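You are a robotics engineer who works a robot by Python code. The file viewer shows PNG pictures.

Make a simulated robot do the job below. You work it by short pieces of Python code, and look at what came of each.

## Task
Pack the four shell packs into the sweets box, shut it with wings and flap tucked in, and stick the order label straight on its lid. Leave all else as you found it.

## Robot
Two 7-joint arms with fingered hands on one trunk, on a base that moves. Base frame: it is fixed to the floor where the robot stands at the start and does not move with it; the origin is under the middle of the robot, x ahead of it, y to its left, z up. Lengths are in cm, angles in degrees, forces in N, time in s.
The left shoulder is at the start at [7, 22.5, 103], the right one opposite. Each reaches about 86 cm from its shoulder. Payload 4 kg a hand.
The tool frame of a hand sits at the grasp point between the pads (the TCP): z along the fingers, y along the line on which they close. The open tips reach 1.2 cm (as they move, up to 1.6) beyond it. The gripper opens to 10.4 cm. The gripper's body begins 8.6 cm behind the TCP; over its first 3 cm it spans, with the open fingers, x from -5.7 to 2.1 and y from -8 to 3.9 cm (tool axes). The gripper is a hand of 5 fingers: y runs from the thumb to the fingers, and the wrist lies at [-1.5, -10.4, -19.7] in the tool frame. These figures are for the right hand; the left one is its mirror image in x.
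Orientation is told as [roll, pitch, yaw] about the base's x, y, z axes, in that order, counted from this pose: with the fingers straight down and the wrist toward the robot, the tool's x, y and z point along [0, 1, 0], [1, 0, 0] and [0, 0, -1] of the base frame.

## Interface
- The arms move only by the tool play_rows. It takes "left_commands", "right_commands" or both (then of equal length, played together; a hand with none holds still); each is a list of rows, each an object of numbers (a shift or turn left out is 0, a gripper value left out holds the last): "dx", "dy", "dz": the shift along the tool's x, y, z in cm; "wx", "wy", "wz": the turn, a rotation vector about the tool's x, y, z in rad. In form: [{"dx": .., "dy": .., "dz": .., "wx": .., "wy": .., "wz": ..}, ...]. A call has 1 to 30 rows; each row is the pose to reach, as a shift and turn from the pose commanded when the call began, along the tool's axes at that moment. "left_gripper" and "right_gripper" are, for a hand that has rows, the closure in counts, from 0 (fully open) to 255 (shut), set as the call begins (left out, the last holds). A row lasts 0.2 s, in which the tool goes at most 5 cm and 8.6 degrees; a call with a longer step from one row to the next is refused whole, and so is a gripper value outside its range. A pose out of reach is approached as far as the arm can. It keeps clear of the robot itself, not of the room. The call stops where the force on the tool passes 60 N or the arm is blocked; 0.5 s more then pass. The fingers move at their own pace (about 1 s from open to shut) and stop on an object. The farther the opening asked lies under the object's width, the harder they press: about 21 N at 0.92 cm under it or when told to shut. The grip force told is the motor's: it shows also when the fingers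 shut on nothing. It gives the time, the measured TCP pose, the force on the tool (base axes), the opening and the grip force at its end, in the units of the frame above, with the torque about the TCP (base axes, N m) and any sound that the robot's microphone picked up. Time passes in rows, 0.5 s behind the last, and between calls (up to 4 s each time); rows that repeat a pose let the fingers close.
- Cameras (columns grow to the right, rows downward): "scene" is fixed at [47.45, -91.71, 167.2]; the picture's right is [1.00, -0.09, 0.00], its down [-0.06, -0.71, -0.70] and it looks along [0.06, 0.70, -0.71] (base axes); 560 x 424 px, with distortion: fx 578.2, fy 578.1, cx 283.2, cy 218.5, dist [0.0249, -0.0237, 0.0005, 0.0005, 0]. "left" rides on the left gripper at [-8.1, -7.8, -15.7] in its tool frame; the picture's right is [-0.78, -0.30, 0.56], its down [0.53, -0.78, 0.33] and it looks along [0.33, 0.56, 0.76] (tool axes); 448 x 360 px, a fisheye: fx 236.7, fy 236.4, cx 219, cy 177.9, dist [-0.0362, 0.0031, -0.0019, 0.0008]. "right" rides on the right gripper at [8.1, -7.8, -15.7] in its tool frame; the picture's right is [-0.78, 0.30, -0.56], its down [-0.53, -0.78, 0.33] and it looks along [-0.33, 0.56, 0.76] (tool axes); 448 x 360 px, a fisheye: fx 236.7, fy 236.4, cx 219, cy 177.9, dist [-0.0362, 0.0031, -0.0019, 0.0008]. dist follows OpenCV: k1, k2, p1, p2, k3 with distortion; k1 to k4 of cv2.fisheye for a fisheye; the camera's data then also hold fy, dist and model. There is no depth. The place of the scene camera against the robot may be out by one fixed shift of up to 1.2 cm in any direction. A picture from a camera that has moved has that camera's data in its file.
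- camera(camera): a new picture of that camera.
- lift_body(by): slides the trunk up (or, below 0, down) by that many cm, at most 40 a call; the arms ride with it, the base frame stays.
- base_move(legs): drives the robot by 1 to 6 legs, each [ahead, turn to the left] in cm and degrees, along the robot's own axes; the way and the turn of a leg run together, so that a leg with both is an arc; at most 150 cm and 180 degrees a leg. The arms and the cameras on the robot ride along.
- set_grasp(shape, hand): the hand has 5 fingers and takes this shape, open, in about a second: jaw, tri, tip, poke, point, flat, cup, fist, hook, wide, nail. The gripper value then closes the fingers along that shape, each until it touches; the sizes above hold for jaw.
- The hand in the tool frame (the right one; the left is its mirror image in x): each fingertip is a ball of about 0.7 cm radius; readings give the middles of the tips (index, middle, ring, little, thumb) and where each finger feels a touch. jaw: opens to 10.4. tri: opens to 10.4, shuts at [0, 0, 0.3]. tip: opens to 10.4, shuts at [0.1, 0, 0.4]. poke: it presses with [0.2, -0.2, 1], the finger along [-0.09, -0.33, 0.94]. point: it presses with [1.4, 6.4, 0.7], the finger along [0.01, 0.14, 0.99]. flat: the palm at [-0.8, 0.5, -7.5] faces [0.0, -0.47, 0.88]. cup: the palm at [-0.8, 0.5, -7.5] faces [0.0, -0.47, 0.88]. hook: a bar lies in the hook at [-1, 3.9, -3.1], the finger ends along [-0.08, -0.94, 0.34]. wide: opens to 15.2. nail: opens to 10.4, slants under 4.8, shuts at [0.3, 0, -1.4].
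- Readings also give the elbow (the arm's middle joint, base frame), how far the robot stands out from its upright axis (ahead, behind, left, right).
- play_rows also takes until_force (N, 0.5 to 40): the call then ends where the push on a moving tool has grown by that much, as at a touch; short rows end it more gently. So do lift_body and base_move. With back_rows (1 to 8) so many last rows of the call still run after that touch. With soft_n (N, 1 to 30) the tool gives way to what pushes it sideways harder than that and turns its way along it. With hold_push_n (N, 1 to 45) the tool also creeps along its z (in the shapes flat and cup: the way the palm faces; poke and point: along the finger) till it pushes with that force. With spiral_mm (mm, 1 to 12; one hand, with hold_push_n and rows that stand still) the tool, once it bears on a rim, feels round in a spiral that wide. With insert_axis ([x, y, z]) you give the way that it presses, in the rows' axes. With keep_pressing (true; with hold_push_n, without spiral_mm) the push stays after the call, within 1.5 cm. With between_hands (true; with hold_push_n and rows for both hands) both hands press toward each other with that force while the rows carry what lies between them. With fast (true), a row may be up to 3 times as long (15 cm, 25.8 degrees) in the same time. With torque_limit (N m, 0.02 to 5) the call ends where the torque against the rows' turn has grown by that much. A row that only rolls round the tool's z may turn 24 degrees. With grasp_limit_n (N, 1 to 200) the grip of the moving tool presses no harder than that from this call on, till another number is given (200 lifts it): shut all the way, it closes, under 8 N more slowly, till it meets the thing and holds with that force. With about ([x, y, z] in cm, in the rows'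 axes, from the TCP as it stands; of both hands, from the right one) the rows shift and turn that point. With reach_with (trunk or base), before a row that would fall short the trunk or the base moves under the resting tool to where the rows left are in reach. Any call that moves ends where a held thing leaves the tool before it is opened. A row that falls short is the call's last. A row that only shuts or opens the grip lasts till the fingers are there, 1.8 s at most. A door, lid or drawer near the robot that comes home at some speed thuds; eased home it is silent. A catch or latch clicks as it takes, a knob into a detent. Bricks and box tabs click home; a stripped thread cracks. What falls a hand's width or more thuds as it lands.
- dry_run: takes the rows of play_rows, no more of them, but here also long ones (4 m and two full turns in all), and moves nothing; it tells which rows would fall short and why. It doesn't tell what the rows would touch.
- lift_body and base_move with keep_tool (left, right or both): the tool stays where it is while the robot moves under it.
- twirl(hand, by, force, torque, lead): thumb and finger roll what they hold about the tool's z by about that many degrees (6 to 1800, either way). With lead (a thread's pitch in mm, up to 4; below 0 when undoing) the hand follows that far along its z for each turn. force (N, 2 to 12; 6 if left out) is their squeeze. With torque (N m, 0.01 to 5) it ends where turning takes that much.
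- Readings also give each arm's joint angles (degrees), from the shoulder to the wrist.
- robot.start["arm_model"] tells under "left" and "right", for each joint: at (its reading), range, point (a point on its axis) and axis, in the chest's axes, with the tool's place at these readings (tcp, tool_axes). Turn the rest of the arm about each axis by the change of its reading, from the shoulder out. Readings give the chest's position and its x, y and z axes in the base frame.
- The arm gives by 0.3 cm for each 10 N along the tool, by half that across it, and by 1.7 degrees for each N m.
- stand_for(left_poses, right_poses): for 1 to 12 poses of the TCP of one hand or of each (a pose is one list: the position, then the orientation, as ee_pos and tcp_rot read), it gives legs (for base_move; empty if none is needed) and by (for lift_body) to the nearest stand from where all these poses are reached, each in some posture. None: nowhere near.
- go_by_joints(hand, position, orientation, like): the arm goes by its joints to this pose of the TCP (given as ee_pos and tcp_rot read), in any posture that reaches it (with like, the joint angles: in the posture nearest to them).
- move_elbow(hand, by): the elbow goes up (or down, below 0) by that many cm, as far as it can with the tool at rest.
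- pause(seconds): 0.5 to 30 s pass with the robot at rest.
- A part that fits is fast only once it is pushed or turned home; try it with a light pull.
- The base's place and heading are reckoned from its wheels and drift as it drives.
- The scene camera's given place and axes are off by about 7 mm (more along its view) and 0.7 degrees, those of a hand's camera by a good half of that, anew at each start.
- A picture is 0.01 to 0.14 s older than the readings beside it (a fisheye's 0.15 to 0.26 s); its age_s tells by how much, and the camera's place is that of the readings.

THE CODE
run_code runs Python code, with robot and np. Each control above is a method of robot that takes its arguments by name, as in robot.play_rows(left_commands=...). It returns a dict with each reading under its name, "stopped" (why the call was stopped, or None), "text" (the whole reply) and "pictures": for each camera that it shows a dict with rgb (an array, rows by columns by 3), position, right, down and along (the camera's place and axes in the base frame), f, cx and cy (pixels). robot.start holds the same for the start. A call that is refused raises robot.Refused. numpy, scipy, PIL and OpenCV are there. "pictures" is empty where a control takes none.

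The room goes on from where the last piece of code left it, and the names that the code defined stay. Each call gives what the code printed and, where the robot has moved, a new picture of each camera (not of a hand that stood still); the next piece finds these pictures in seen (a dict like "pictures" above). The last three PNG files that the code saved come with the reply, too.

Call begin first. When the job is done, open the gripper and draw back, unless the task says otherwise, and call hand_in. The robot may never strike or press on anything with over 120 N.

Request:
begin()

```text
The code runs in /workdir/runs/start0.
time: 0.0
left_ee_pos: [59.51, 10.81, 103.3]
left_tcp_rot: [0.1, 0.1, -0.1]
left_wrist_force: [-0.1, -0.1, 0.2]
left_torque: [0.03, -0.01, 0.01]
left_width: 10.37
left_grip_force: 0.0
left_shape: jaw
left_fingertips: [[-0.57, 5.87, 0.35], [1.04, 5.89, 0.42], [2.8, 6.0, -0.07], [4.26, 5.66, -1.98], [-0.06, -5.91, 0.17]]
left_joint angles: [82.6, 17.3, -40.3, 91.3, 43.3, -115.2, 43.6]
left_elbow: [38.79, 30.91, 100.64]
right_ee_pos: [40.57, -27.98, 102.84]
right_tcp_rot: [0.0, 0.0, 0.0]
right_wrist_force: [-0.1, 0.5, -0.9]
right_torque: [0.01, -0.05, 0.02]
right_width: 10.35
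right_grip_force: 0.0
right_shape: jaw
right_fingertips: [[0.68, 5.82, 0.33], [-1.11, 5.85, 0.42], [-2.82, 5.8, 0.0], [-4.35, 5.75, -2.02], [-0.02, -5.95, 0.23]]
right_joint angles: [79.0, 62.8, -30.3, 129.4, 83.3, -114.0, 54.3]
right_elbow: [23.0, -51.48, 101.82]
trunk travel left (down, up): [-52.5, 41.5]
robot x, y, heading: [0.1, -0.29, -0.1]
stands out: [67.1, 27.0, 38.7, 59.3]
chest position: [0.1, 0.0, 102.96]
chest axes: [[1.0, 0.0, -0.0002], [0.0, 1.0, 0.0001], [0.0002, -0.0001, 1.0]]
at 0 s; pictures: scene, right, left
```

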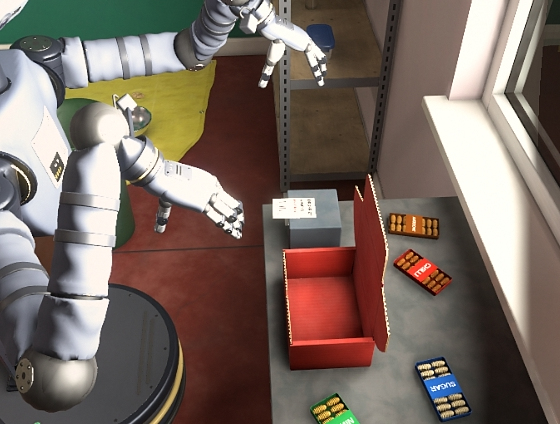

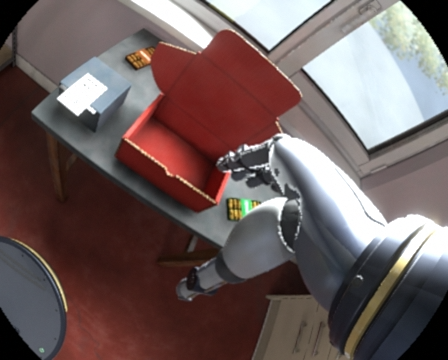

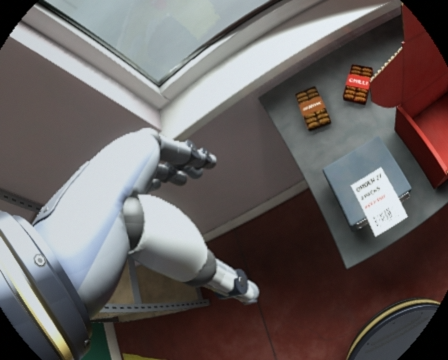

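```python
import numpy as np, cv2, time, json
from PIL import Image
s=robot.start
print(s.keys())
for k,p in s['pictures'].items():
    print(k,{a:b for a,b in p.items() if a!='rgb'})
print(s['arm_model'])
def save(p,name,sc=3,box=None):
    im=Image.fromarray(p['rgb'] if isinstance(p,dict) else p)
    if box: im=im.crop(box)
    im=im.resize((int(im.width*sc),int(im.height*sc)),Image.BICUBIC)
    im.save(name)
P0=s['pictures']
save(P0['scene'],'a.png',4,(240,150,560,424))
save(P0['right'],'b.png',4,(20,10,330,250))
save(P0['left'],'c.png',4,(230,0,448,280))
```

```text
dict_keys(['stopped', 'text', 'time', 'left_ee_pos', 'left_tcp_rot', 'left_wrist_force', 'left_torque', 'left_width', 'left_grip_force', 'left_shape', 'left_fingertips', 'left_joint angles', 'left_elbow', 'right_ee_pos', 'right_tcp_rot', 'right_wrist_force', 'right_torque', 'right_width', 'right_grip_force', 'right_shape', 'right_fingertips', 'right_joint angles', 'right_elbow', 'trunk travel left (down, up)', 'robot x, y, heading', 'stands out', 'chest position', 'chest axes', 'pictures', 'arm_model'])
scene {'position': array([ 47.45, -91.71, 167.2 ]), 'right': array([ 0.996, -0.089,  0.   ]), 'down': array([-0.0634, -0.7094, -0.702 ]), 'along': array([ 0.0625,  0.6992, -0.7122]), 'f': 578.2, 'cx': 283.2, 'cy': 218.5, 'fy': 578.1, 'dist': array([ 0.0249, -0.0237,  0.0005,  0.0005,  0.    ]), 'model': 'radial', 'age_s': 0.114}
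right {'position': array([ 32.66, -19.89, 118.52]), 'right': array([ 0.2968, -0.7756,  0.557 ]), 'down': array([-0.7775, -0.535 , -0.3306]), 'along': array([ 0.5544, -0.335 , -0.7618]), 'f': 236.7, 'cx': 219.0, 'cy': 177.9, 'fy': 236.4, 'dist': array([-0.0362,  0.0031, -0.0019,  0.0008]), 'model': 'fisheye', 'age_s': 0.224}
left {'position': array([ 51.68,   2.69, 118.83]), 'right': array([-0.2957, -0.777 , -0.5557]), 'down': array([-0.7774,  0.5338, -0.3327]), 'along': array([ 0.5551,  0.3336, -0.762 ]), 'f': 236.7, 'cx': 219.0, 'cy': 177.9, 'fy': 236.4, 'dist': array([-0.0362,  0.0031, -0.0019,  0.0008]), 'model': 'fisheye', 'age_s': 0.2}
{'left': {'at': [82.61, 17.3, -40.33, 91.25, 43.31, -115.17, 43.62], 'range': [[-66.0, 170.0], [-23.0, 147.0], [-147.0, 147.0], [2.0, 144.0], [-164.0, 164.0], [-115.0, 115.0], [-172.0, 172.0]], 'point': [[6.98, 15.51, 0.01], [6.98, 22.51, 0.01], [16.36, 25.45, -1.21], [38.81, 31.09, -2.58], [43.37, 25.46, 4.49], [49.02, 12.3, 19.96], [52.33, 12.31, 15.56]], 'axis': [[0.0, -1.0, 0.0001], [0.1285, 0.0001, 0.9917], [-0.9469, -0.2973, 0.1227], [0.1416, -0.728, -0.6708], [-0.268, 0.6242, -0.7339], [-0.5506, -0.7243, -0.4149], [-0.6016, -0.0003, 0.7988]], 'slides': [False, False, False, False, False, False, False], 'tcp': [59.46, 10.81, 0.23], 'tool_axes': [[-0.0006, 1.0, -0.0001], [1.0, 0.0006, -0.0003], [-0.0003, -0.0001, -1.0]]}, 'right': {'at': [79.04, 62.76, -30.26, 129.35, 83.27, -113.95, 54.29], 'range': [[-66.0, 170.0], [-23.0, 147.0], [-147.0, 147.0], [2.0, 144.0], [-164.0, 164.0], [-115.0, 115.0], [-172.0, 172.0]], 'point': [[6.98, -15.49, 0.01], [6.98, -22.49, 0.01], [11.43, -31.29, -0.85], [23.02, -51.37, -1.33], [26.29, -45.09, 5.9], [30.12, -29.44, 19.5], [33.43, -29.45, 15.11]], 'axis': [[0.0, -1.0, 0.0001], [-0.1899, -0.0001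, -0.9818], [0.4494, -0.8891, -0.0868], [-0.6583, -0.3953, 0.6406], [0.1821, 0.7422, 0.645], [0.6482, -0.5839, 0.4888], [0.6018, -0.0005, -0.7987]], 'slides': [False, False, False, False, False, False, False], 'tcp': [40.57, -27.96, -0.23], 'tool_axes': [[0.0005, 1.0, -0.0003], [1.0, -0.0005, -0.0001], [-0.0001, -0.0003, -1.0]]}}
at 0 s; pictures: a.png, b.png, c.png
```

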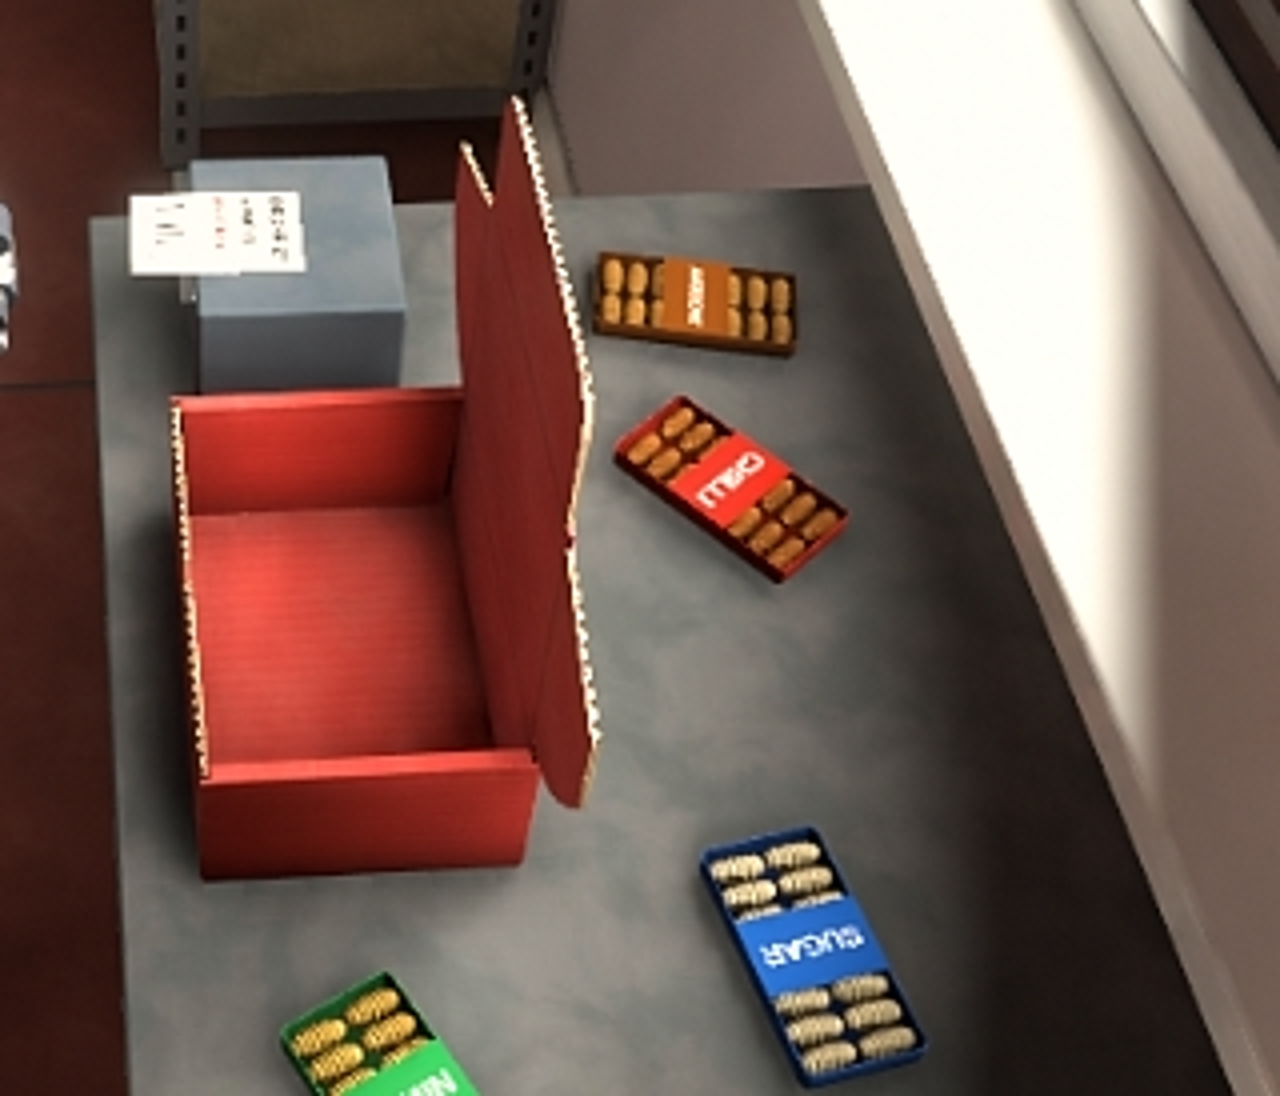

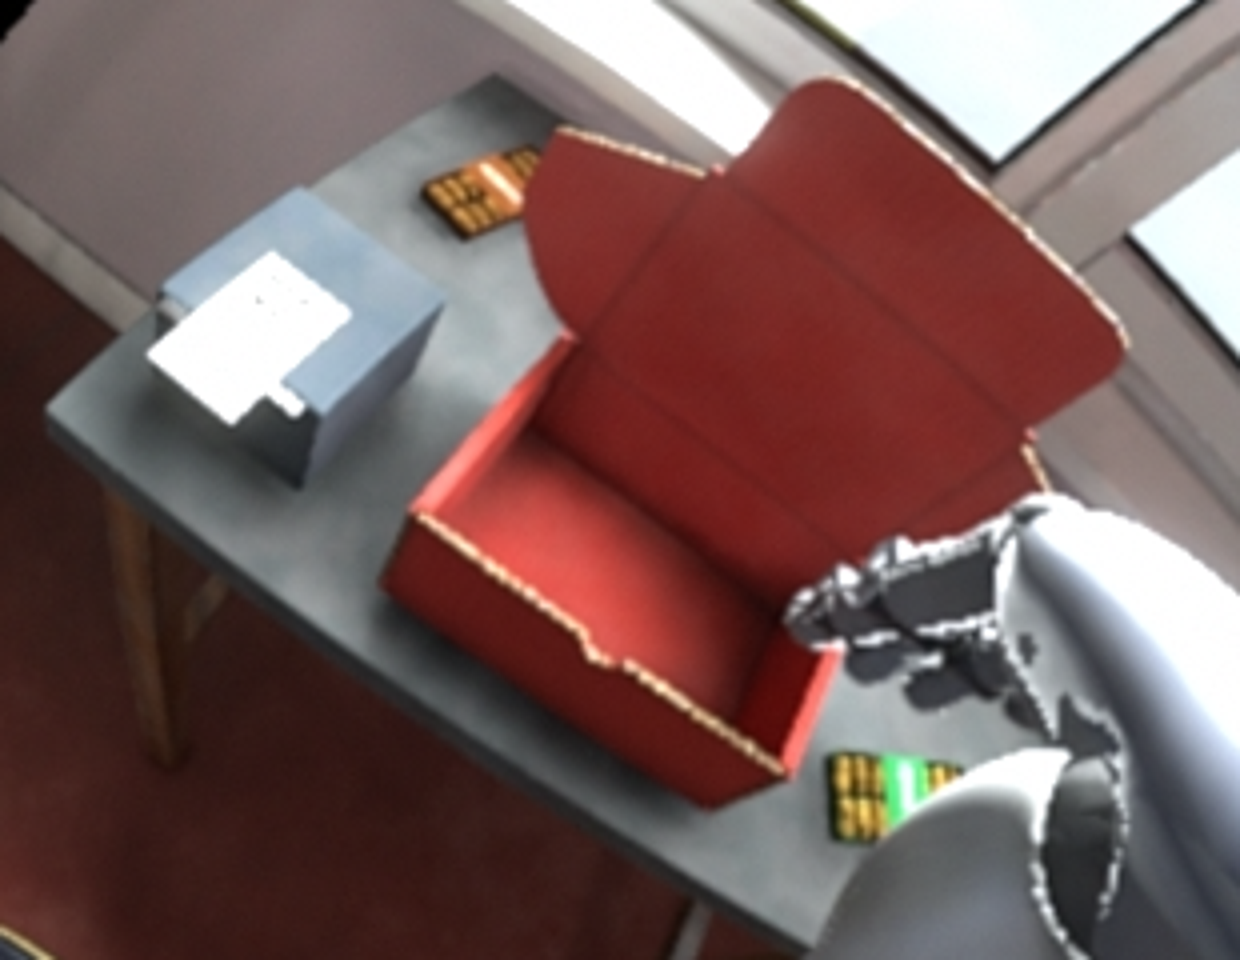

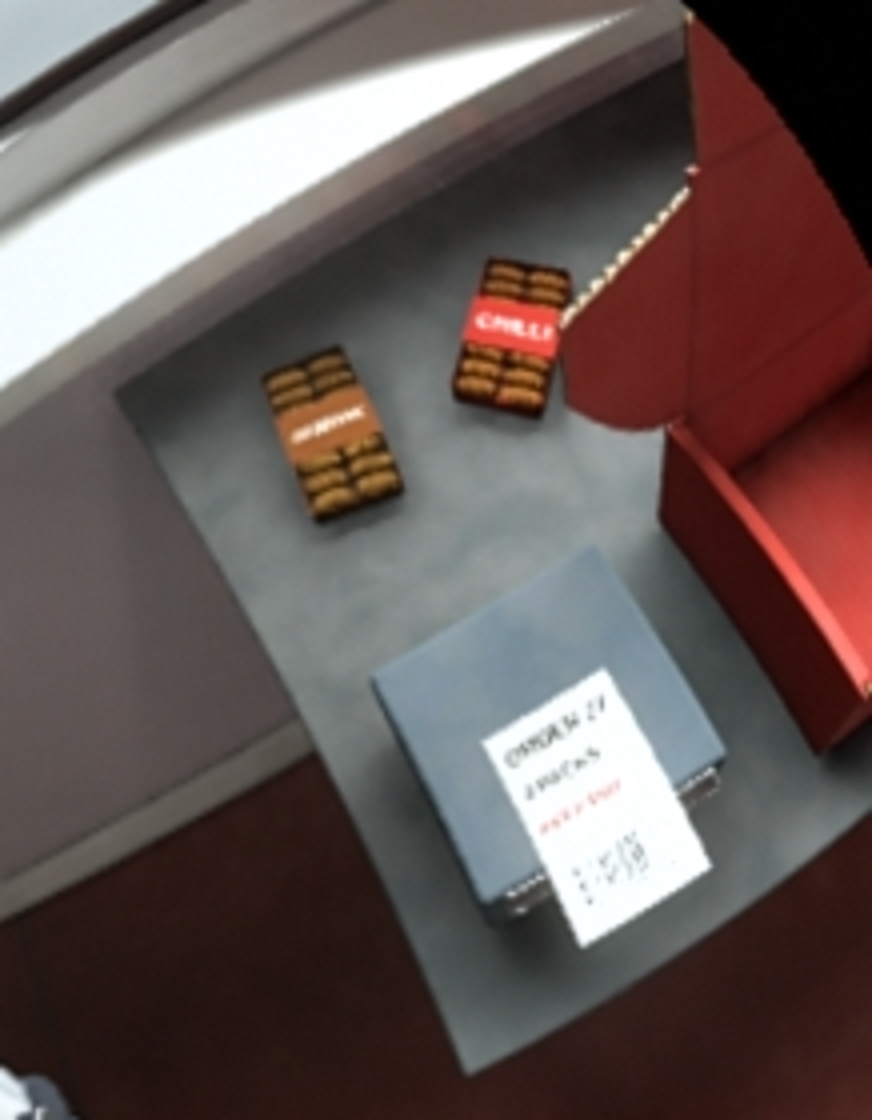

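```python
from scipy.spatial.transform import Rotation as Rot
np.set_printoptions(precision=2,suppress=True,linewidth=150)
def KM(p): return np.array([[p['f'],0,p['cx']],[0,p['fy'],p['cy']],[0,0,1.]])
def CR(p): return np.array([p['right'],p['down'],p['along']],float).T
def ray(p,uv):
    pt=np.array([[uv]],float)
    if p['model']=='fisheye':
        x=(uv[0]-p['cx'])/p['f'];y=(uv[1]-p['cy'])/p['fy'];td=np.hypot(x,y);k=p['dist'];t=td
        for i in range(20):
            t=td/(1+k[0]*t**2+k[1]*t**4+k[2]*t**6+k[3]*t**8)
        d=np.array([x/td*np.sin(t),y/td*np.sin(t),np.cos(t)])
    else:
        n=cv2.undistortPoints(pt,KM(p),p['dist'])[0,0]; d=np.array([n[0],n[1],1.])
    d=CR(p)@d
    return np.array(p['position'],float),d/np.linalg.norm(d)
def proj(p,X):
    X=np.atleast_2d(np.array(X,float)); c=(X-p['position'])@CR(p)
    if p['model']=='fisheye':
        r=np.hypot(c[:,0],c[:,1])+1e-9;t=np.arctan2(r,c[:,2]);k=p['dist']
        td=t*(1+k[0]*t**2+k[1]*t**4+k[2]*t**6+k[3]*t**8)
        return np.stack([p['cx']+p['f']*td*c[:,0]/r,p['cy']+p['fy']*td*c[:,1]/r],1)
    return cv2.projectPoints(c,np.zeros(3),np.zeros(3),KM(p),p['dist'])[0][:,0]
def tri(*obs):
    A=np.zeros((3,3));b=np.zeros(3);rs=[]
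    for p,uv in obs:
        o,d=ray(p,uv);M=np.eye(3)-np.outer(d,d);A+=M;b+=M@o;rs.append((o,M))
    X=np.linalg.solve(A,b)
    return X,np.array([np.linalg.norm(M@(X-o)) for o,M in rs])
def onz(p,uv,z):
    o,d=ray(p,uv);return o+d*(z-o[2])/d[2]
def onplane(p,uv,p0,n):
    o,d=ray(p,uv);n=np.array(n,float);return o+d*((np.array(p0)-o)@n)/(d@n)
def px(u,v,sc,x0,y0): return (x0+(u+.5)/sc-.5,y0+(v+.5)/sc-.5)
S=lambda u,v:(P0['scene'],px(u,v,4,240,150))
R=lambda u,v:(P0['right'],px(u,v,4,20,10))
L=lambda u,v:(P0['left'],px(u,v,4,230,0))
pts={'tableFL':[S(90,217),R(48,408),L(468,1075)],
'tableBL':[S(870,186),R(497,74),L(115,392)],
'dispBL':[S(386,156),R(302,187),L(373,678)],
'dispBR':[S(405,311),R(445,302),L(592,546)],
'dispFR':[S(200,316),R(322,417),L(727,757)],
'dispFL':[S(191,160),R(161,292),L(482,902)],
'labFL':[S(129,196),R(147,354),L(584,947)],
'labFR':[S(132,275),R(232,424),L(711,866)],
'labBL':[S(300,192),R(273,252),L(483,741)],
'labBR':[S(305,270),R(351,312),L(606,669)],
'boxFLtop':[S(172,398),R(415,510)],
'boxFRtop':[S(200,782),R(789,776)],
'boxFRbot':[S(202,880),R(712,810)],
'boxFLbot':[R(382,582),L(824,755)],
'boxBLtop':[R(572,335),L(672,422)],
'wingLtip':[S(465,143),R(560,127),L(563,322)],
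'lidLcorner':[R(718,170),L(692,172)],
'lidRcorner':[S(570,543),R(1030,433)],
'orange':[S(598,254),L(315,522)],
'orange2':[S(797,274),L(263,378)],
}
for k,v in pts.items(): print(k,*tri(*v))
```

```text
tableFL [51.54  5.55 73.91] [0.48 0.49 0.38]
tableBL [96.92  3.35 74.83] [0.53 0.76 0.91]
dispBL [67.6   0.88 81.62] [0.38 0.46 0.51]
dispBR [ 66.79 -10.59  81.38] [0.39 0.66 0.66]
dispFR [ 56.26 -10.05  81.47] [0.42 0.56 0.4 ]
dispFL [57.04  1.65 81.34] [0.39 0.38 0.56]
labFL [53.4  -1.   81.69] [0.51 0.57 0.44]
labFR [53.08 -6.99 81.69] [0.49 0.59 0.45]
labBL [62.55 -1.54 81.72] [0.47 0.58 0.53]
labBR [62.01 -7.52 81.89] [0.51 0.69 0.55]
boxFLtop [ 54.35 -16.13  82.  ] [0.37 0.37]
boxFRtop [ 53.71 -37.77  81.59] [0.4 0.4]
boxFRbot [ 53.84 -37.86  73.59] [0.39 0.39]
boxFLbot [ 53.98 -16.31  76.41] [0.36 0.36]
boxBLtop [ 68.2  -17.04  83.66] [0.56 0.56]
wingLtip [ 68.65 -11.18  93.48] [0.42 0.64 0.66]
lidLcorner [ 68.15 -18.04  97.05] [0.56 0.56]
lidRcorner [ 68.16 -36.9   95.59] [0.48 0.48]
orange [79.68 -1.98 75.68] [0.41 0.41]
orange2 [90.   -4.99 76.15] [0.31 0.31]
at 0 s; pictures: none, as the robot has not moved
```

```python
from scipy.spatial.transform import Slerp
R0=np.array([[0,1,0],[1,0,0],[0,0,-1.]]).T
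def RM(rpy): return Rot.from_euler('xyz',rpy,degrees=True).as_matrix()@R0
def RPY(Rm): return Rot.from_matrix(Rm@R0.T).as_euler('xyz',degrees=True)
ST=dict(robot.start); ALLP=[]
def upd(r):
    for k,v in r.items():
        if k not in('pictures',): ST[k]=v
    return r
def pose(h): return np.array(ST[h+'_ee_pos'],float),RM(ST[h+'_tcp_rot'])
def asR(o): 
    o=np.array(o,float); return o if o.shape==(3,3) else RM(o)
def mkrow(p0,Ra,p,Rb):
    d=Ra.T@(np.array(p)-p0);w=Rot.from_matrix(Ra.T@Rb).as_rotvec()
    return dict(dx=float(d[0]),dy=float(d[1]),dz=float(d[2]),wx=float(w[0]),wy=float(w[1]),wz=float(w[2]))
def interp(p0,Ra,p1,Rb,n):
    w=Rot.from_matrix(Ra.T@Rb).as_rotvec()
    return [(p0+(np.array(p1,float)-p0)*t,Ra@Rot.from_rotvec(w*t).as_matrix()) for t in np.arange(1,n+1)/n]
def nsteps(p0,Ra,p1,Rb,v,w):
    return max(1,int(np.ceil(max(np.linalg.norm(np.array(p1)-p0)/v,np.degrees(Rot.from_matrix(Ra.T@Rb).magnitude())/w))))
def brief(r,hs=('left','right')):
    print('t',r.get('time'),'stopped:',r.get('stopped'))
    for h in hs:
        print(' ',h,ST[h+'_ee_pos'],ST[h+'_tcp_rot'],'F',ST[h+'_wrist_force'],'w',ST[h+'_width'],'g',ST[h+'_grip_force'],'J',ST[h+'_joint angles'],'elb',ST[h+'_elbow'])
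    known=set(robot.start.keys())
    for k in r:
        if k not in known: print('   ',k,':',r[k])
def path(h,wps,v=3,w=7):
    p,Ra=pose(h);out=[]
    for q,o in wps:
        q=p if q is None else np.array(q,float);Rb=Ra if o is None else asR(o)
        out+=interp(p,Ra,q,Rb,nsteps(p,Ra,q,Rb,v,w));p,Ra=q,Rb
    return out
def play(PL=None,PR=None,gl=None,gr=None,quiet=False,**kw):
    n=max(len(PL or []),len(PR or []));i=0
    while i<n:
        a=dict(kw)
        for h,PP,g in(('left',PL,gl),('right',PR,gr)):
            if PP:
                PP=PP+[PP[-1]]*(n-len(PP));p0,Ra=pose(h)
                a[h+'_commands']=[mkrow(p0,Ra,q,Rb) for q,Rb in PP[i:i+30]]
                if g is not None:a[h+'_gripper']=g
        r=upd(robot.play_rows(**a));i+=30
        if r['stopped']:break
    if not quiet: brief(r,[h for h,PP in(('left',PL),('right',PR)) if PP])
    return r
def go(h,p=None,o=None,v=3,w=7,g=None,**kw):
    PP=path(h,[(p,o)],v,w)
    return play(PP,None,gl=g,**kw) if h=='left' else play(None,PP,gr=g,**kw)
def dry(h,wps):
    p0,Ra=pose(h)
    r=robot.dry_run(**{h+'_commands':[mkrow(p0,Ra,q,asR(o)) for q,o in wps]});print(r['text'])
def cam(c):
    r=robot.camera(camera=c);p=r['pictures'][c];return p
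print(tri((P0['scene'],(424,97)),(P0['left'],(163,108))))
save(P0['left'],'c.png',3); save(P0['right'],'b.png',3); save(P0['scene'],'a.png',2.5)
for n,uvs in dict(red=[(615,447),(680,396),(849,512),(780,570)],blue=[(700,853),(815,826),(930,1045),(803,1078)],green=[(280,1033),(387,972)],orange=[(598,254),(797,263),(796,343),(595,320)]).items():
    print(n,[onz(*S(*uv),75.6) for uv in uvs])
```

```text
(array([89.84, 17.92, 94.29]), array([1.78, 1.78]))
red [array([ 77.1 , -16.23,  75.6 ]), array([ 81.29, -13.06,  75.6 ]), array([ 87.86, -21.47,  75.6 ]), array([ 83.42, -24.75,  75.6 ])]
blue [array([ 75.58, -39.82,  75.6 ]), array([ 81.06, -38.92,  75.6 ]), array([ 82.87, -49.48,  75.6 ]), array([ 77.2 , -50.44,  75.6 ])]
green [array([ 55.93, -46.62,  75.6 ]), array([ 60.82, -44.28,  75.6 ])]
orange [array([79.3 , -2.21, 75.6 ]), array([90.18, -3.89, 75.6 ]), array([88.44, -9.85, 75.6 ]), array([78.03, -7.21, 75.6 ])]
at 0 s; pictures: c.png, b.png, a.png
```

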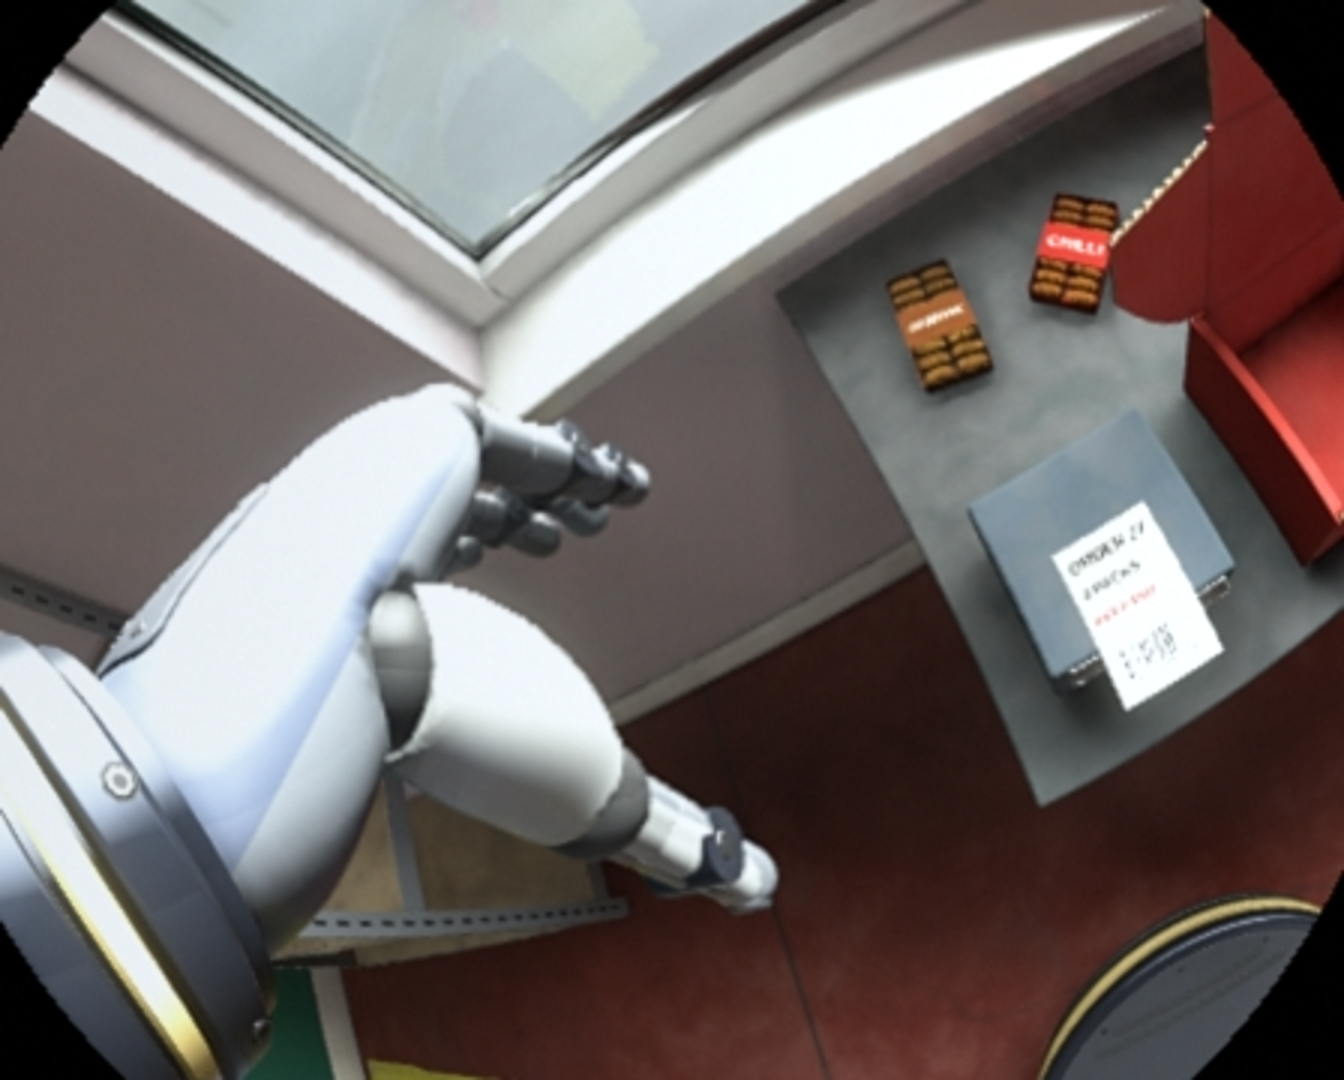

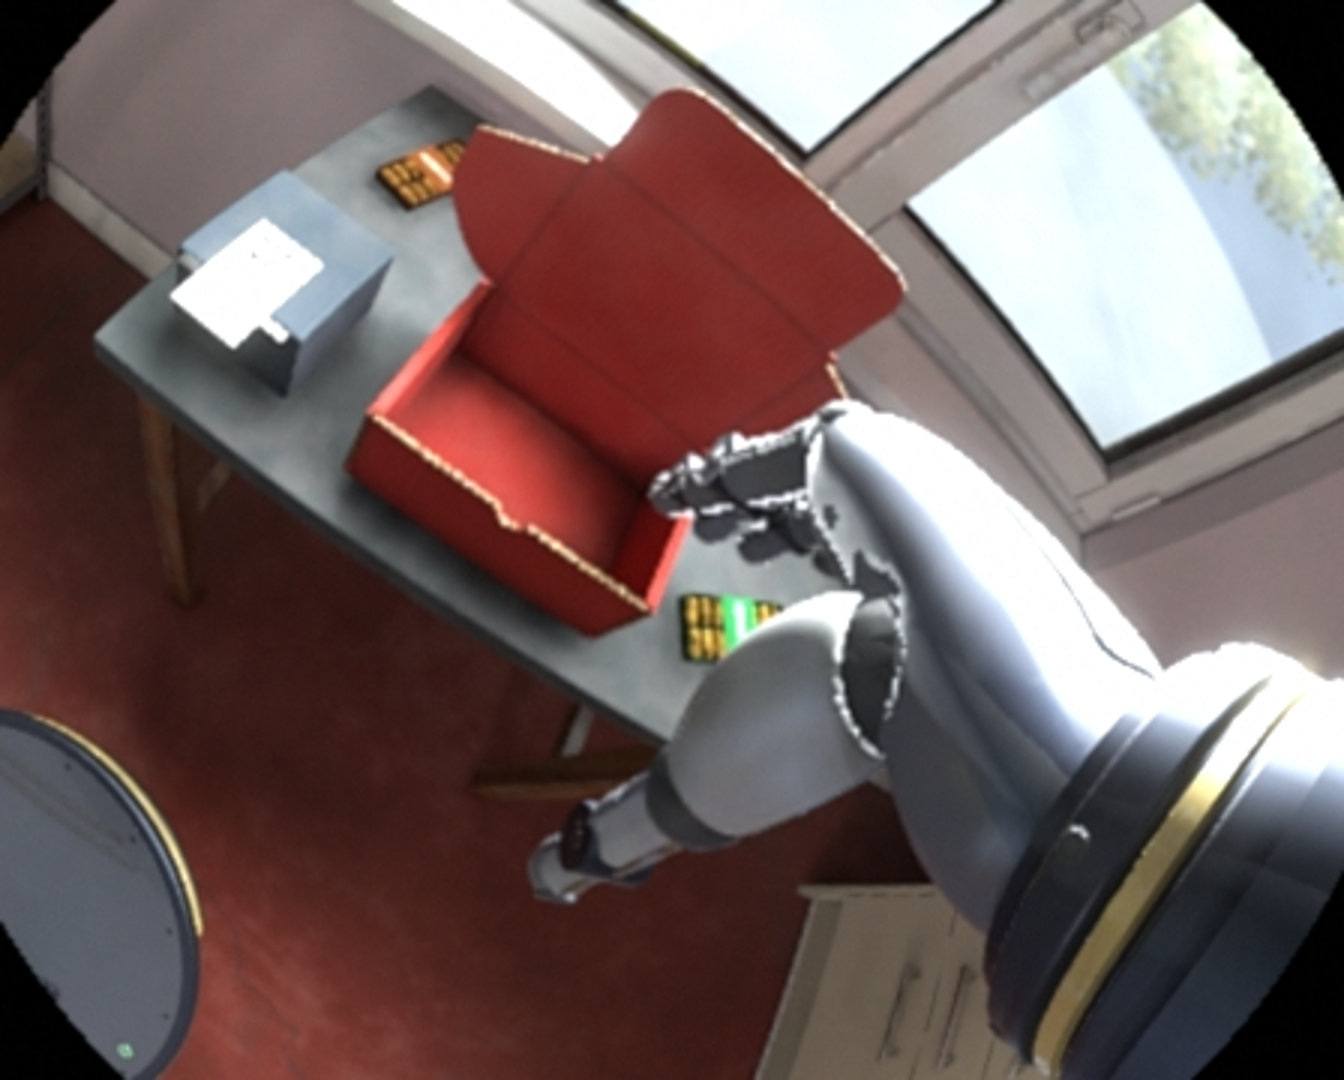

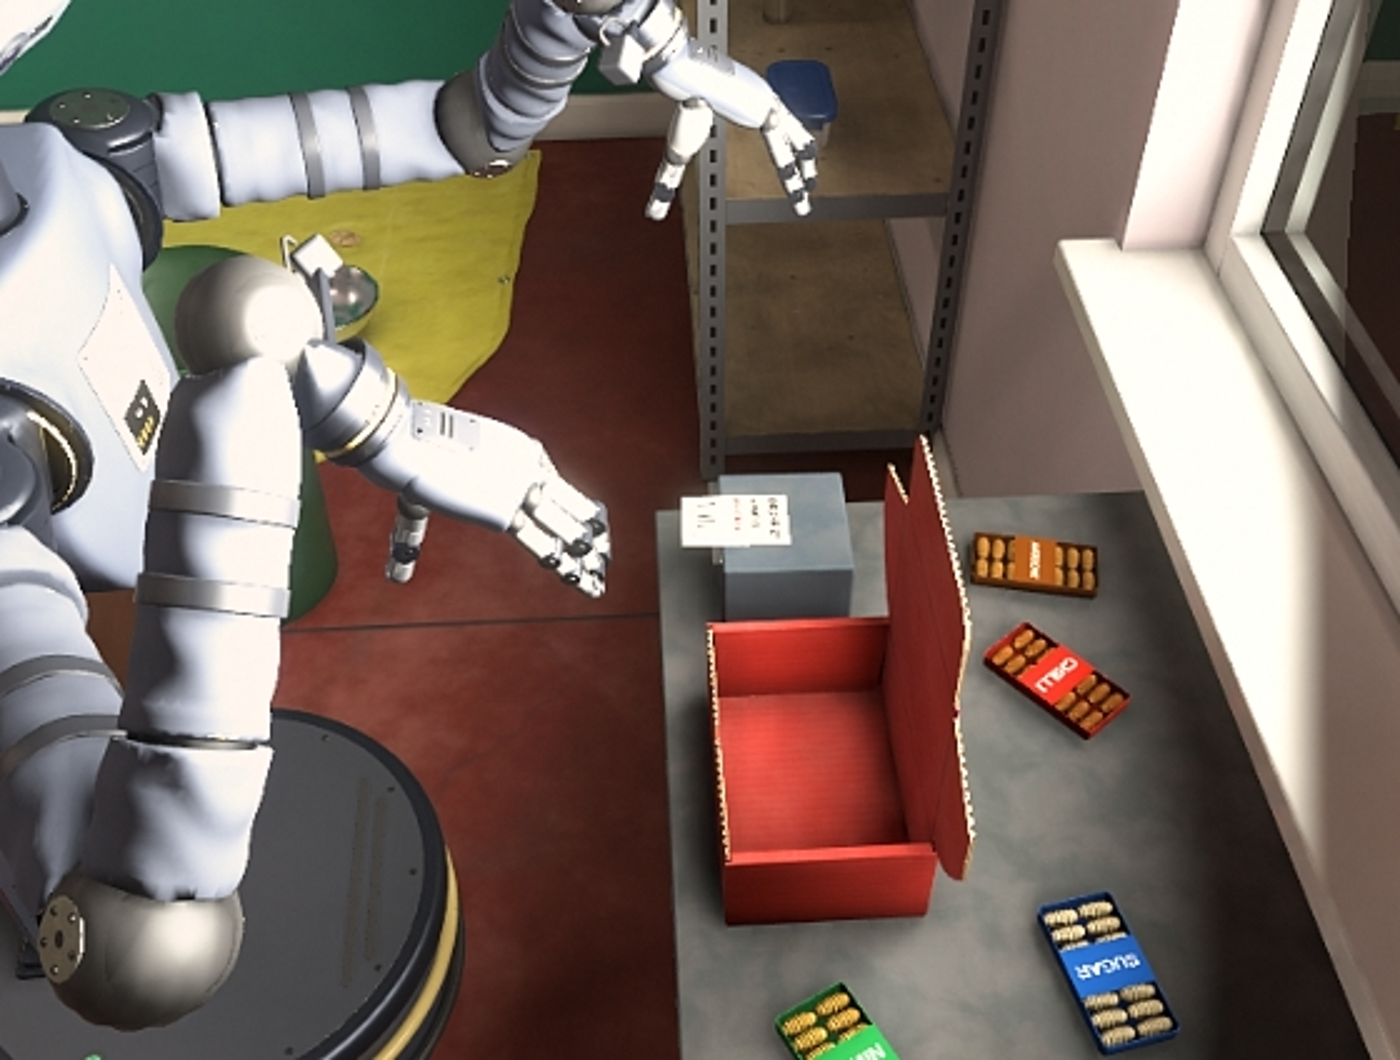

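```python
for n,uv in dict(cab=(805,890),cab2=(755,1078),leg=(480,785),legL=(185,600)).items(): print(n,onz(P0['right'],px(*uv,3,0,0),0))
for uv in [(1057,243),(1180,520),(1370,990)]: print(onz(P0['scene'],px(*uv,2.5,0,0),95))
for uv in [(525,415),(800,245),(1150,10)]: print(onz(P0['left'],px(*uv,3,0,0),95))
AM=robot.start['arm_model']
def fk(h,q,chest=None):
    m=AM[h];T=np.eye(4);pts=[]
    for i in range(7):
        a=np.array(m['axis'][i]);a=a/np.linalg.norm(a);p=np.array(m['point'][i])
        pts.append((T@np.r_[p,1])[:3])
        Ri=Rot.from_rotvec(a*np.radians(q[i]-m['at'][i])).as_matrix();Ti=np.eye(4);Ti[:3,:3]=Ri;Ti[:3,3]=p-Ri@p;T=T@Ti
    p=(T@np.r_[m['tcp'],1])[:3];Rm=T[:3,:3]@np.array(m['tool_axes']).T
    if chest is None: chest=(np.array(ST['chest position']),np.array(ST['chest axes']).T)
    c,C=chest
    return c+C@p,C@Rm,np.array([c+C@x for x in pts])
print(fk('left',ST['left_joint angles']))
print(robot.stand_for(left_poses=[[84,-6,75,0,0,-100],[82,-19,75,0,0,-48],[61,-24,76,0,0,-90]],right_poses=[[79,-45,75,0,0,100],[60,-50,75,0,0,25],[61,-30,76,0,0,90]])['text'])
```

```text
cab [  59.46 -138.27    0.  ]
cab2 [  11.95 -140.48    0.  ]
leg [ 53.12 -57.47   0.  ]
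legL [54.32  2.07  0.  ]
[87.73 13.96 95.  ]
[ 87.47 -21.12  95.  ]
[ 86.12 -57.19  95.  ]
[81.42 18.25 95.  ]
[78.76  0.38 95.  ]
[ 80.13 -27.83  95.  ]
(array([ 59.54,  10.81, 103.19]), array([[-0.,  1., -0.],
       [ 1.,  0.,  0.],
       [ 0., -0., -1.]]), array([[  7.08,  15.51, 102.97],
       [  7.08,  22.51, 102.97],
       [ 16.46,  25.45, 101.75],
       [ 38.91,  31.09, 100.37],
       [ 43.46,  25.46, 107.44],
       [ 49.1 ,  12.3 , 122.92],
       [ 52.41,  12.31, 118.52]]))
legs: [[0.0, -36.9], [37.5, 0.0], [0.0, 36.9]]
by: 10.0
at 0 s; pictures: scene
```

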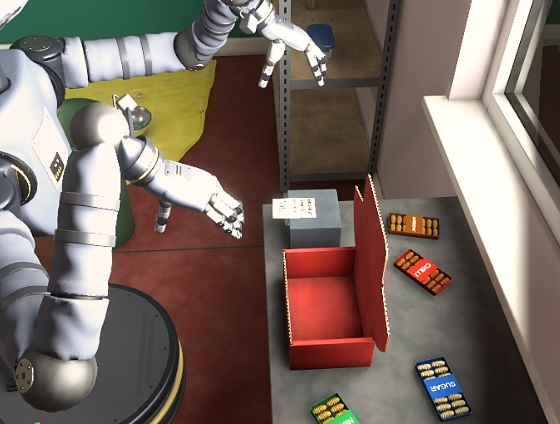

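```python
r=upd(robot.lift_body(by=14));brief(r)
dry('right',[([30,-55,112],[0,0,-80])])
dry('left',[([45,12,112],[0,0,-20])])
```

```text
t 2.4 stopped: None
  left [59.65, 10.82, 117.14] [0.1, 0.2, -0.1] F [-0.7, 0.9, -0.3] w 10.37 g 0.1 J [82.2, 17.3, -40.2, 91.5, 43.0, -115.1, 43.6] elb [39.04, 30.92, 114.34]
  right [40.56, -28.04, 116.68] [0.0, 0.0, -0.1] F [-0.3, 0.0, -0.9] w 10.35 g 0.1 J [78.0, 62.7, -29.6, 129.7, 82.9, -114.0, 54.2] elb [23.08, -51.43, 115.79]
every row is in reach
right fingertips at the last pose, as now bent (base frame): [[31.7, -60.5, 111.8], [30.0, -60.9, 111.7], [28.3, -61.2, 112.1], [26.8, -61.3, 114.0], [29.0, -49.1, 111.9]]
every row is in reach
left fingertips at the last pose, as now bent (base frame): [[50.1, 9.4, 111.8], [50.8, 11.0, 111.7], [51.4, 12.5, 112.1], [51.7, 14.1, 113.9], [39.3, 13.9, 111.8]]
at 2 s; pictures: scene, right, left
```

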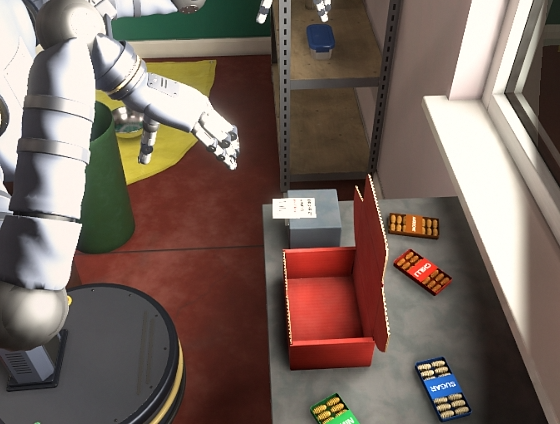

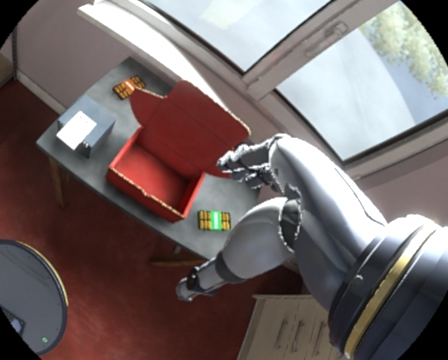

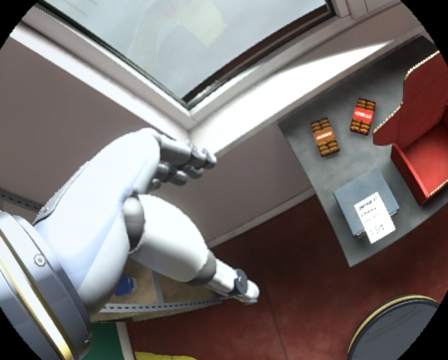

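```python
P1=dict(seen)
r=play(path('left',[([45,12,112],[0,0,-20])]),path('right',[([30,-55,112],[0,0,-80])]))
```

```text
t 5.2 stopped: None
  left [44.89, 11.83, 112.22] [0.2, -0.2, -20.1] F [-0.5, -0.6, -0.4] w 10.37 g 0.0 J [86.2, 42.6, -53.3, 126.0, 74.6, -100.5, 55.3] elb [32.43, 43.62, 116.39]
  right [30.1, -54.78, 112.12] [-0.2, 0.0, -80.0] F [-0.1, -0.8, -0.5] w 10.38 g 0.0 J [52.5, 116.0, -33.4, 124.4, 77.8, -101.8, 91.2] elb [-2.7, -52.49, 126.43]
    left joints allow a turn about the tool's z of : [210.0, -150.0]
    right joints allow a turn about the tool's z of : [120.0, -160.0]
at 5 s; pictures: scene, right, left
```

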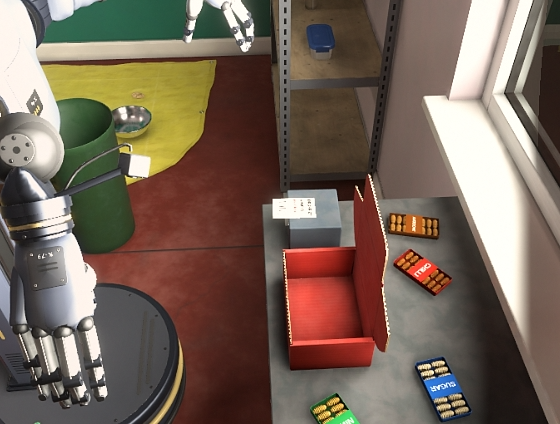

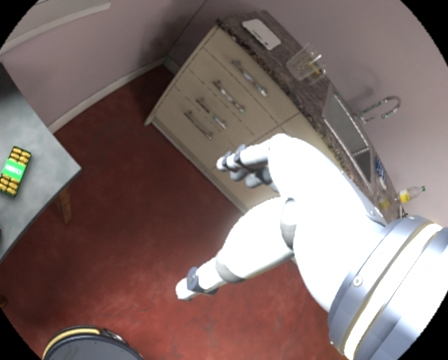

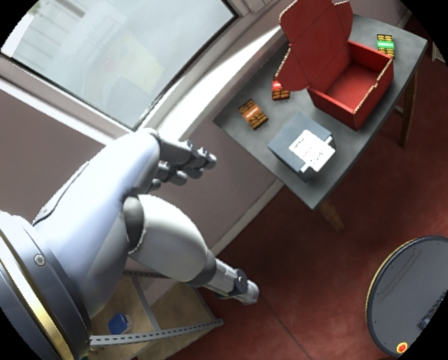

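```python
P2=dict(seen)
r=go('right',[45,-14,112],[0,0,20])
r=upd(robot.base_move(legs=[[0,-58],[32,0],[0,58]]));brief(r);print(r['text'])
```

```text
t 8.7 stopped: None
  right [44.88, -14.16, 112.12] [0.0, -0.3, 20.2] F [0.6, 0.5, 0.5] w 10.38 g 0.1 J [-24.6, 136.4, 45.0, 126.9, 98.9, -47.6, 54.6] elb [18.69, -43.86, 139.27]
    right joints allow a turn about the tool's z of : [60.0, -130.0]
t 16.0 stopped: None
  left [62.07, -13.66, 112.1] [0.1, -0.3, -19.1] F [1.1, 0.6, 0.1] w 10.37 g 0.0 J [85.7, 42.7, -53.4, 126.4, 74.3, -100.2, 55.4] elb [49.27, 18.03, 116.64]
  right [62.68, -39.76, 112.08] [0.2, -0.5, 21.2] F [-1.2, -1.4, 0.9] w 10.38 g 0.1 J [-24.5, 136.4, 44.8, 127.0, 98.7, -47.5, 54.9] elb [36.66, -70.23, 139.05]
time: 16.0
left_ee_pos: [62.07, -13.66, 112.1]
left_tcp_rot: [0.1, -0.3, -19.1]
left_wrist_force: [1.1, 0.6, 0.1]
left_torque: [0.04, 0.03, -0.01]
left_width: 10.37
left_grip_force: 0.0
left_shape: jaw
left_fingertips: [[-0.57, 5.87, 0.35], [1.04, 5.89, 0.42], [2.8, 6.0, -0.07], [4.26, 5.66, -1.98], [-0.06, -5.91, 0.17]]
left_joint angles: [85.7, 42.7, -53.4, 126.4, 74.3, -100.2, 55.4]
left_elbow: [49.27, 18.03, 116.64]
right_ee_pos: [62.68, -39.76, 112.08]
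right_tcp_rot: [0.2, -0.5, 21.2]
right_wrist_force: [-1.2, -1.4, 0.9]
right_torque: [-0.02, -0.03, -0.04]
right_width: 10.38
right_grip_force: 0.1
right_shape: jaw
right_fingertips: [[0.68, 5.82, 0.33], [-1.11, 5.85, 0.42], [-2.82, 5.8, 0.0], [-4.35, 5.75, -2.02], [-0.02, -5.95, 0.23]]
right_joint angles: [-24.5, 136.4, 44.8, 127.0, 98.7, -47.5, 54.9]
right_elbow: [36.66, -70.23, 139.05]
trunk travel left (down, up): [-66.6, 27.4]
robot x, y, heading: [17.26, -26.27, 1.1]
stands out: [52.7, 27.0, 51.4, 52.0]
chest position: [17.39, -26.38, 117.06]
chest axes: [[0.9998, 0.0187, -0.0001], [-0.0187, 0.9998, 0.0005], [0.0001, -0.0005, 1.0]]
at 16 s; pictures: scene, right, left
```

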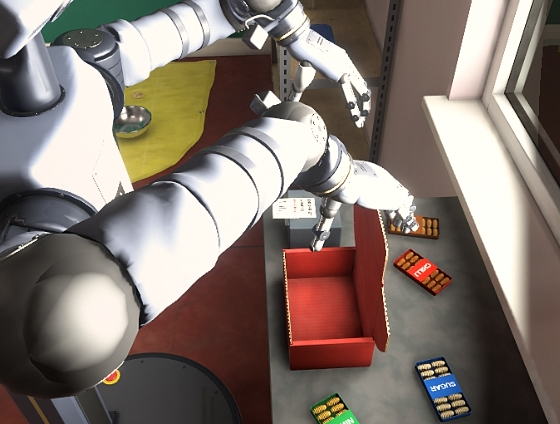

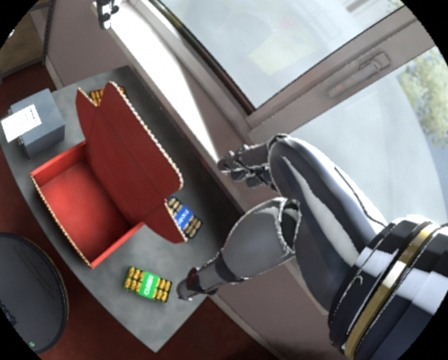

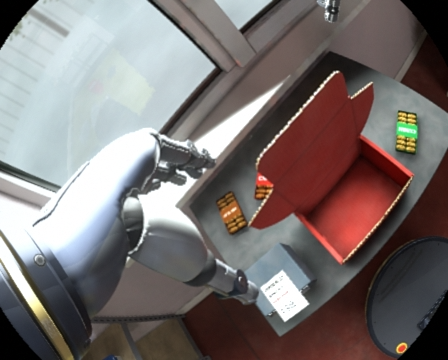

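```python
V={}
def snap(n,cams=('left','right','scene')):
    upd(robot.pause(seconds=0.6))
    for c in cams: V[n+c[0]]=cam(c)
snap('0')
r=play(path('left',[([62,0,112],[0,0,-40]),([62,0,99],[0,0,-40])]),path('right',[([60,-54,112],[0,0,40]),([60,-54,99],[0,0,40])]));snap('1')
r=play(path('left',[([72,6,98],[0,0,-85])]),path('right',[([70,-60,98],[0,0,80])]));snap('2')
save(V['1l'],'a.png',3);save(V['1r'],'b.png',3)
```

```text
t 19.1 stopped: None
  left [61.84, 0.18, 99.12] [0.1, -0.1, -40.1] F [0.5, 0.9, -0.3] w 10.37 g 0.1 J [52.8, 75.9, -45.1, 125.4, 84.8, -64.9, 5.2] elb [32.02, 27.76, 112.42]
  right [60.11, -54.03, 99.15] [-0.2, 0.0, 40.0] F [0.0, 0.7, -0.7] w 10.38 g 0.0 J [-25.6, 95.8, 26.5, 129.3, 92.2, -50.3, 3.6] elb [28.99, -81.41, 120.46]
    left joints allow a turn about the tool's z of : [190.0, -160.0]
    right joints allow a turn about the tool's z of : [150.0, -190.0]
t 21.6 stopped: None
  left [71.96, 5.75, 97.84] [-0.3, -0.1, -85.1] F [-0.4, -0.1, 0.1] w 10.37 g 0.0 J [65.3, 53.0, -48.4, 77.0, 104.8, -92.3, -64.4] elb [43.38, 22.1, 109.26]
  right [69.74, -59.98, 97.98] [0.1, 0.0, 80.2] F [-0.3, 1.1, 0.0] w 10.38 g 0.1 J [-56.6, 117.7, 43.6, 85.7, 143.9, -63.1, -77.7] elb [40.05, -77.26, 124.81]
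    left joints allow a turn about the tool's z of : [110.0, -240.0]
    right joints allow a turn about the tool's z of : [60.0, -110.0]
at 22 s; pictures: scene, right, left, a.png, b.png
```

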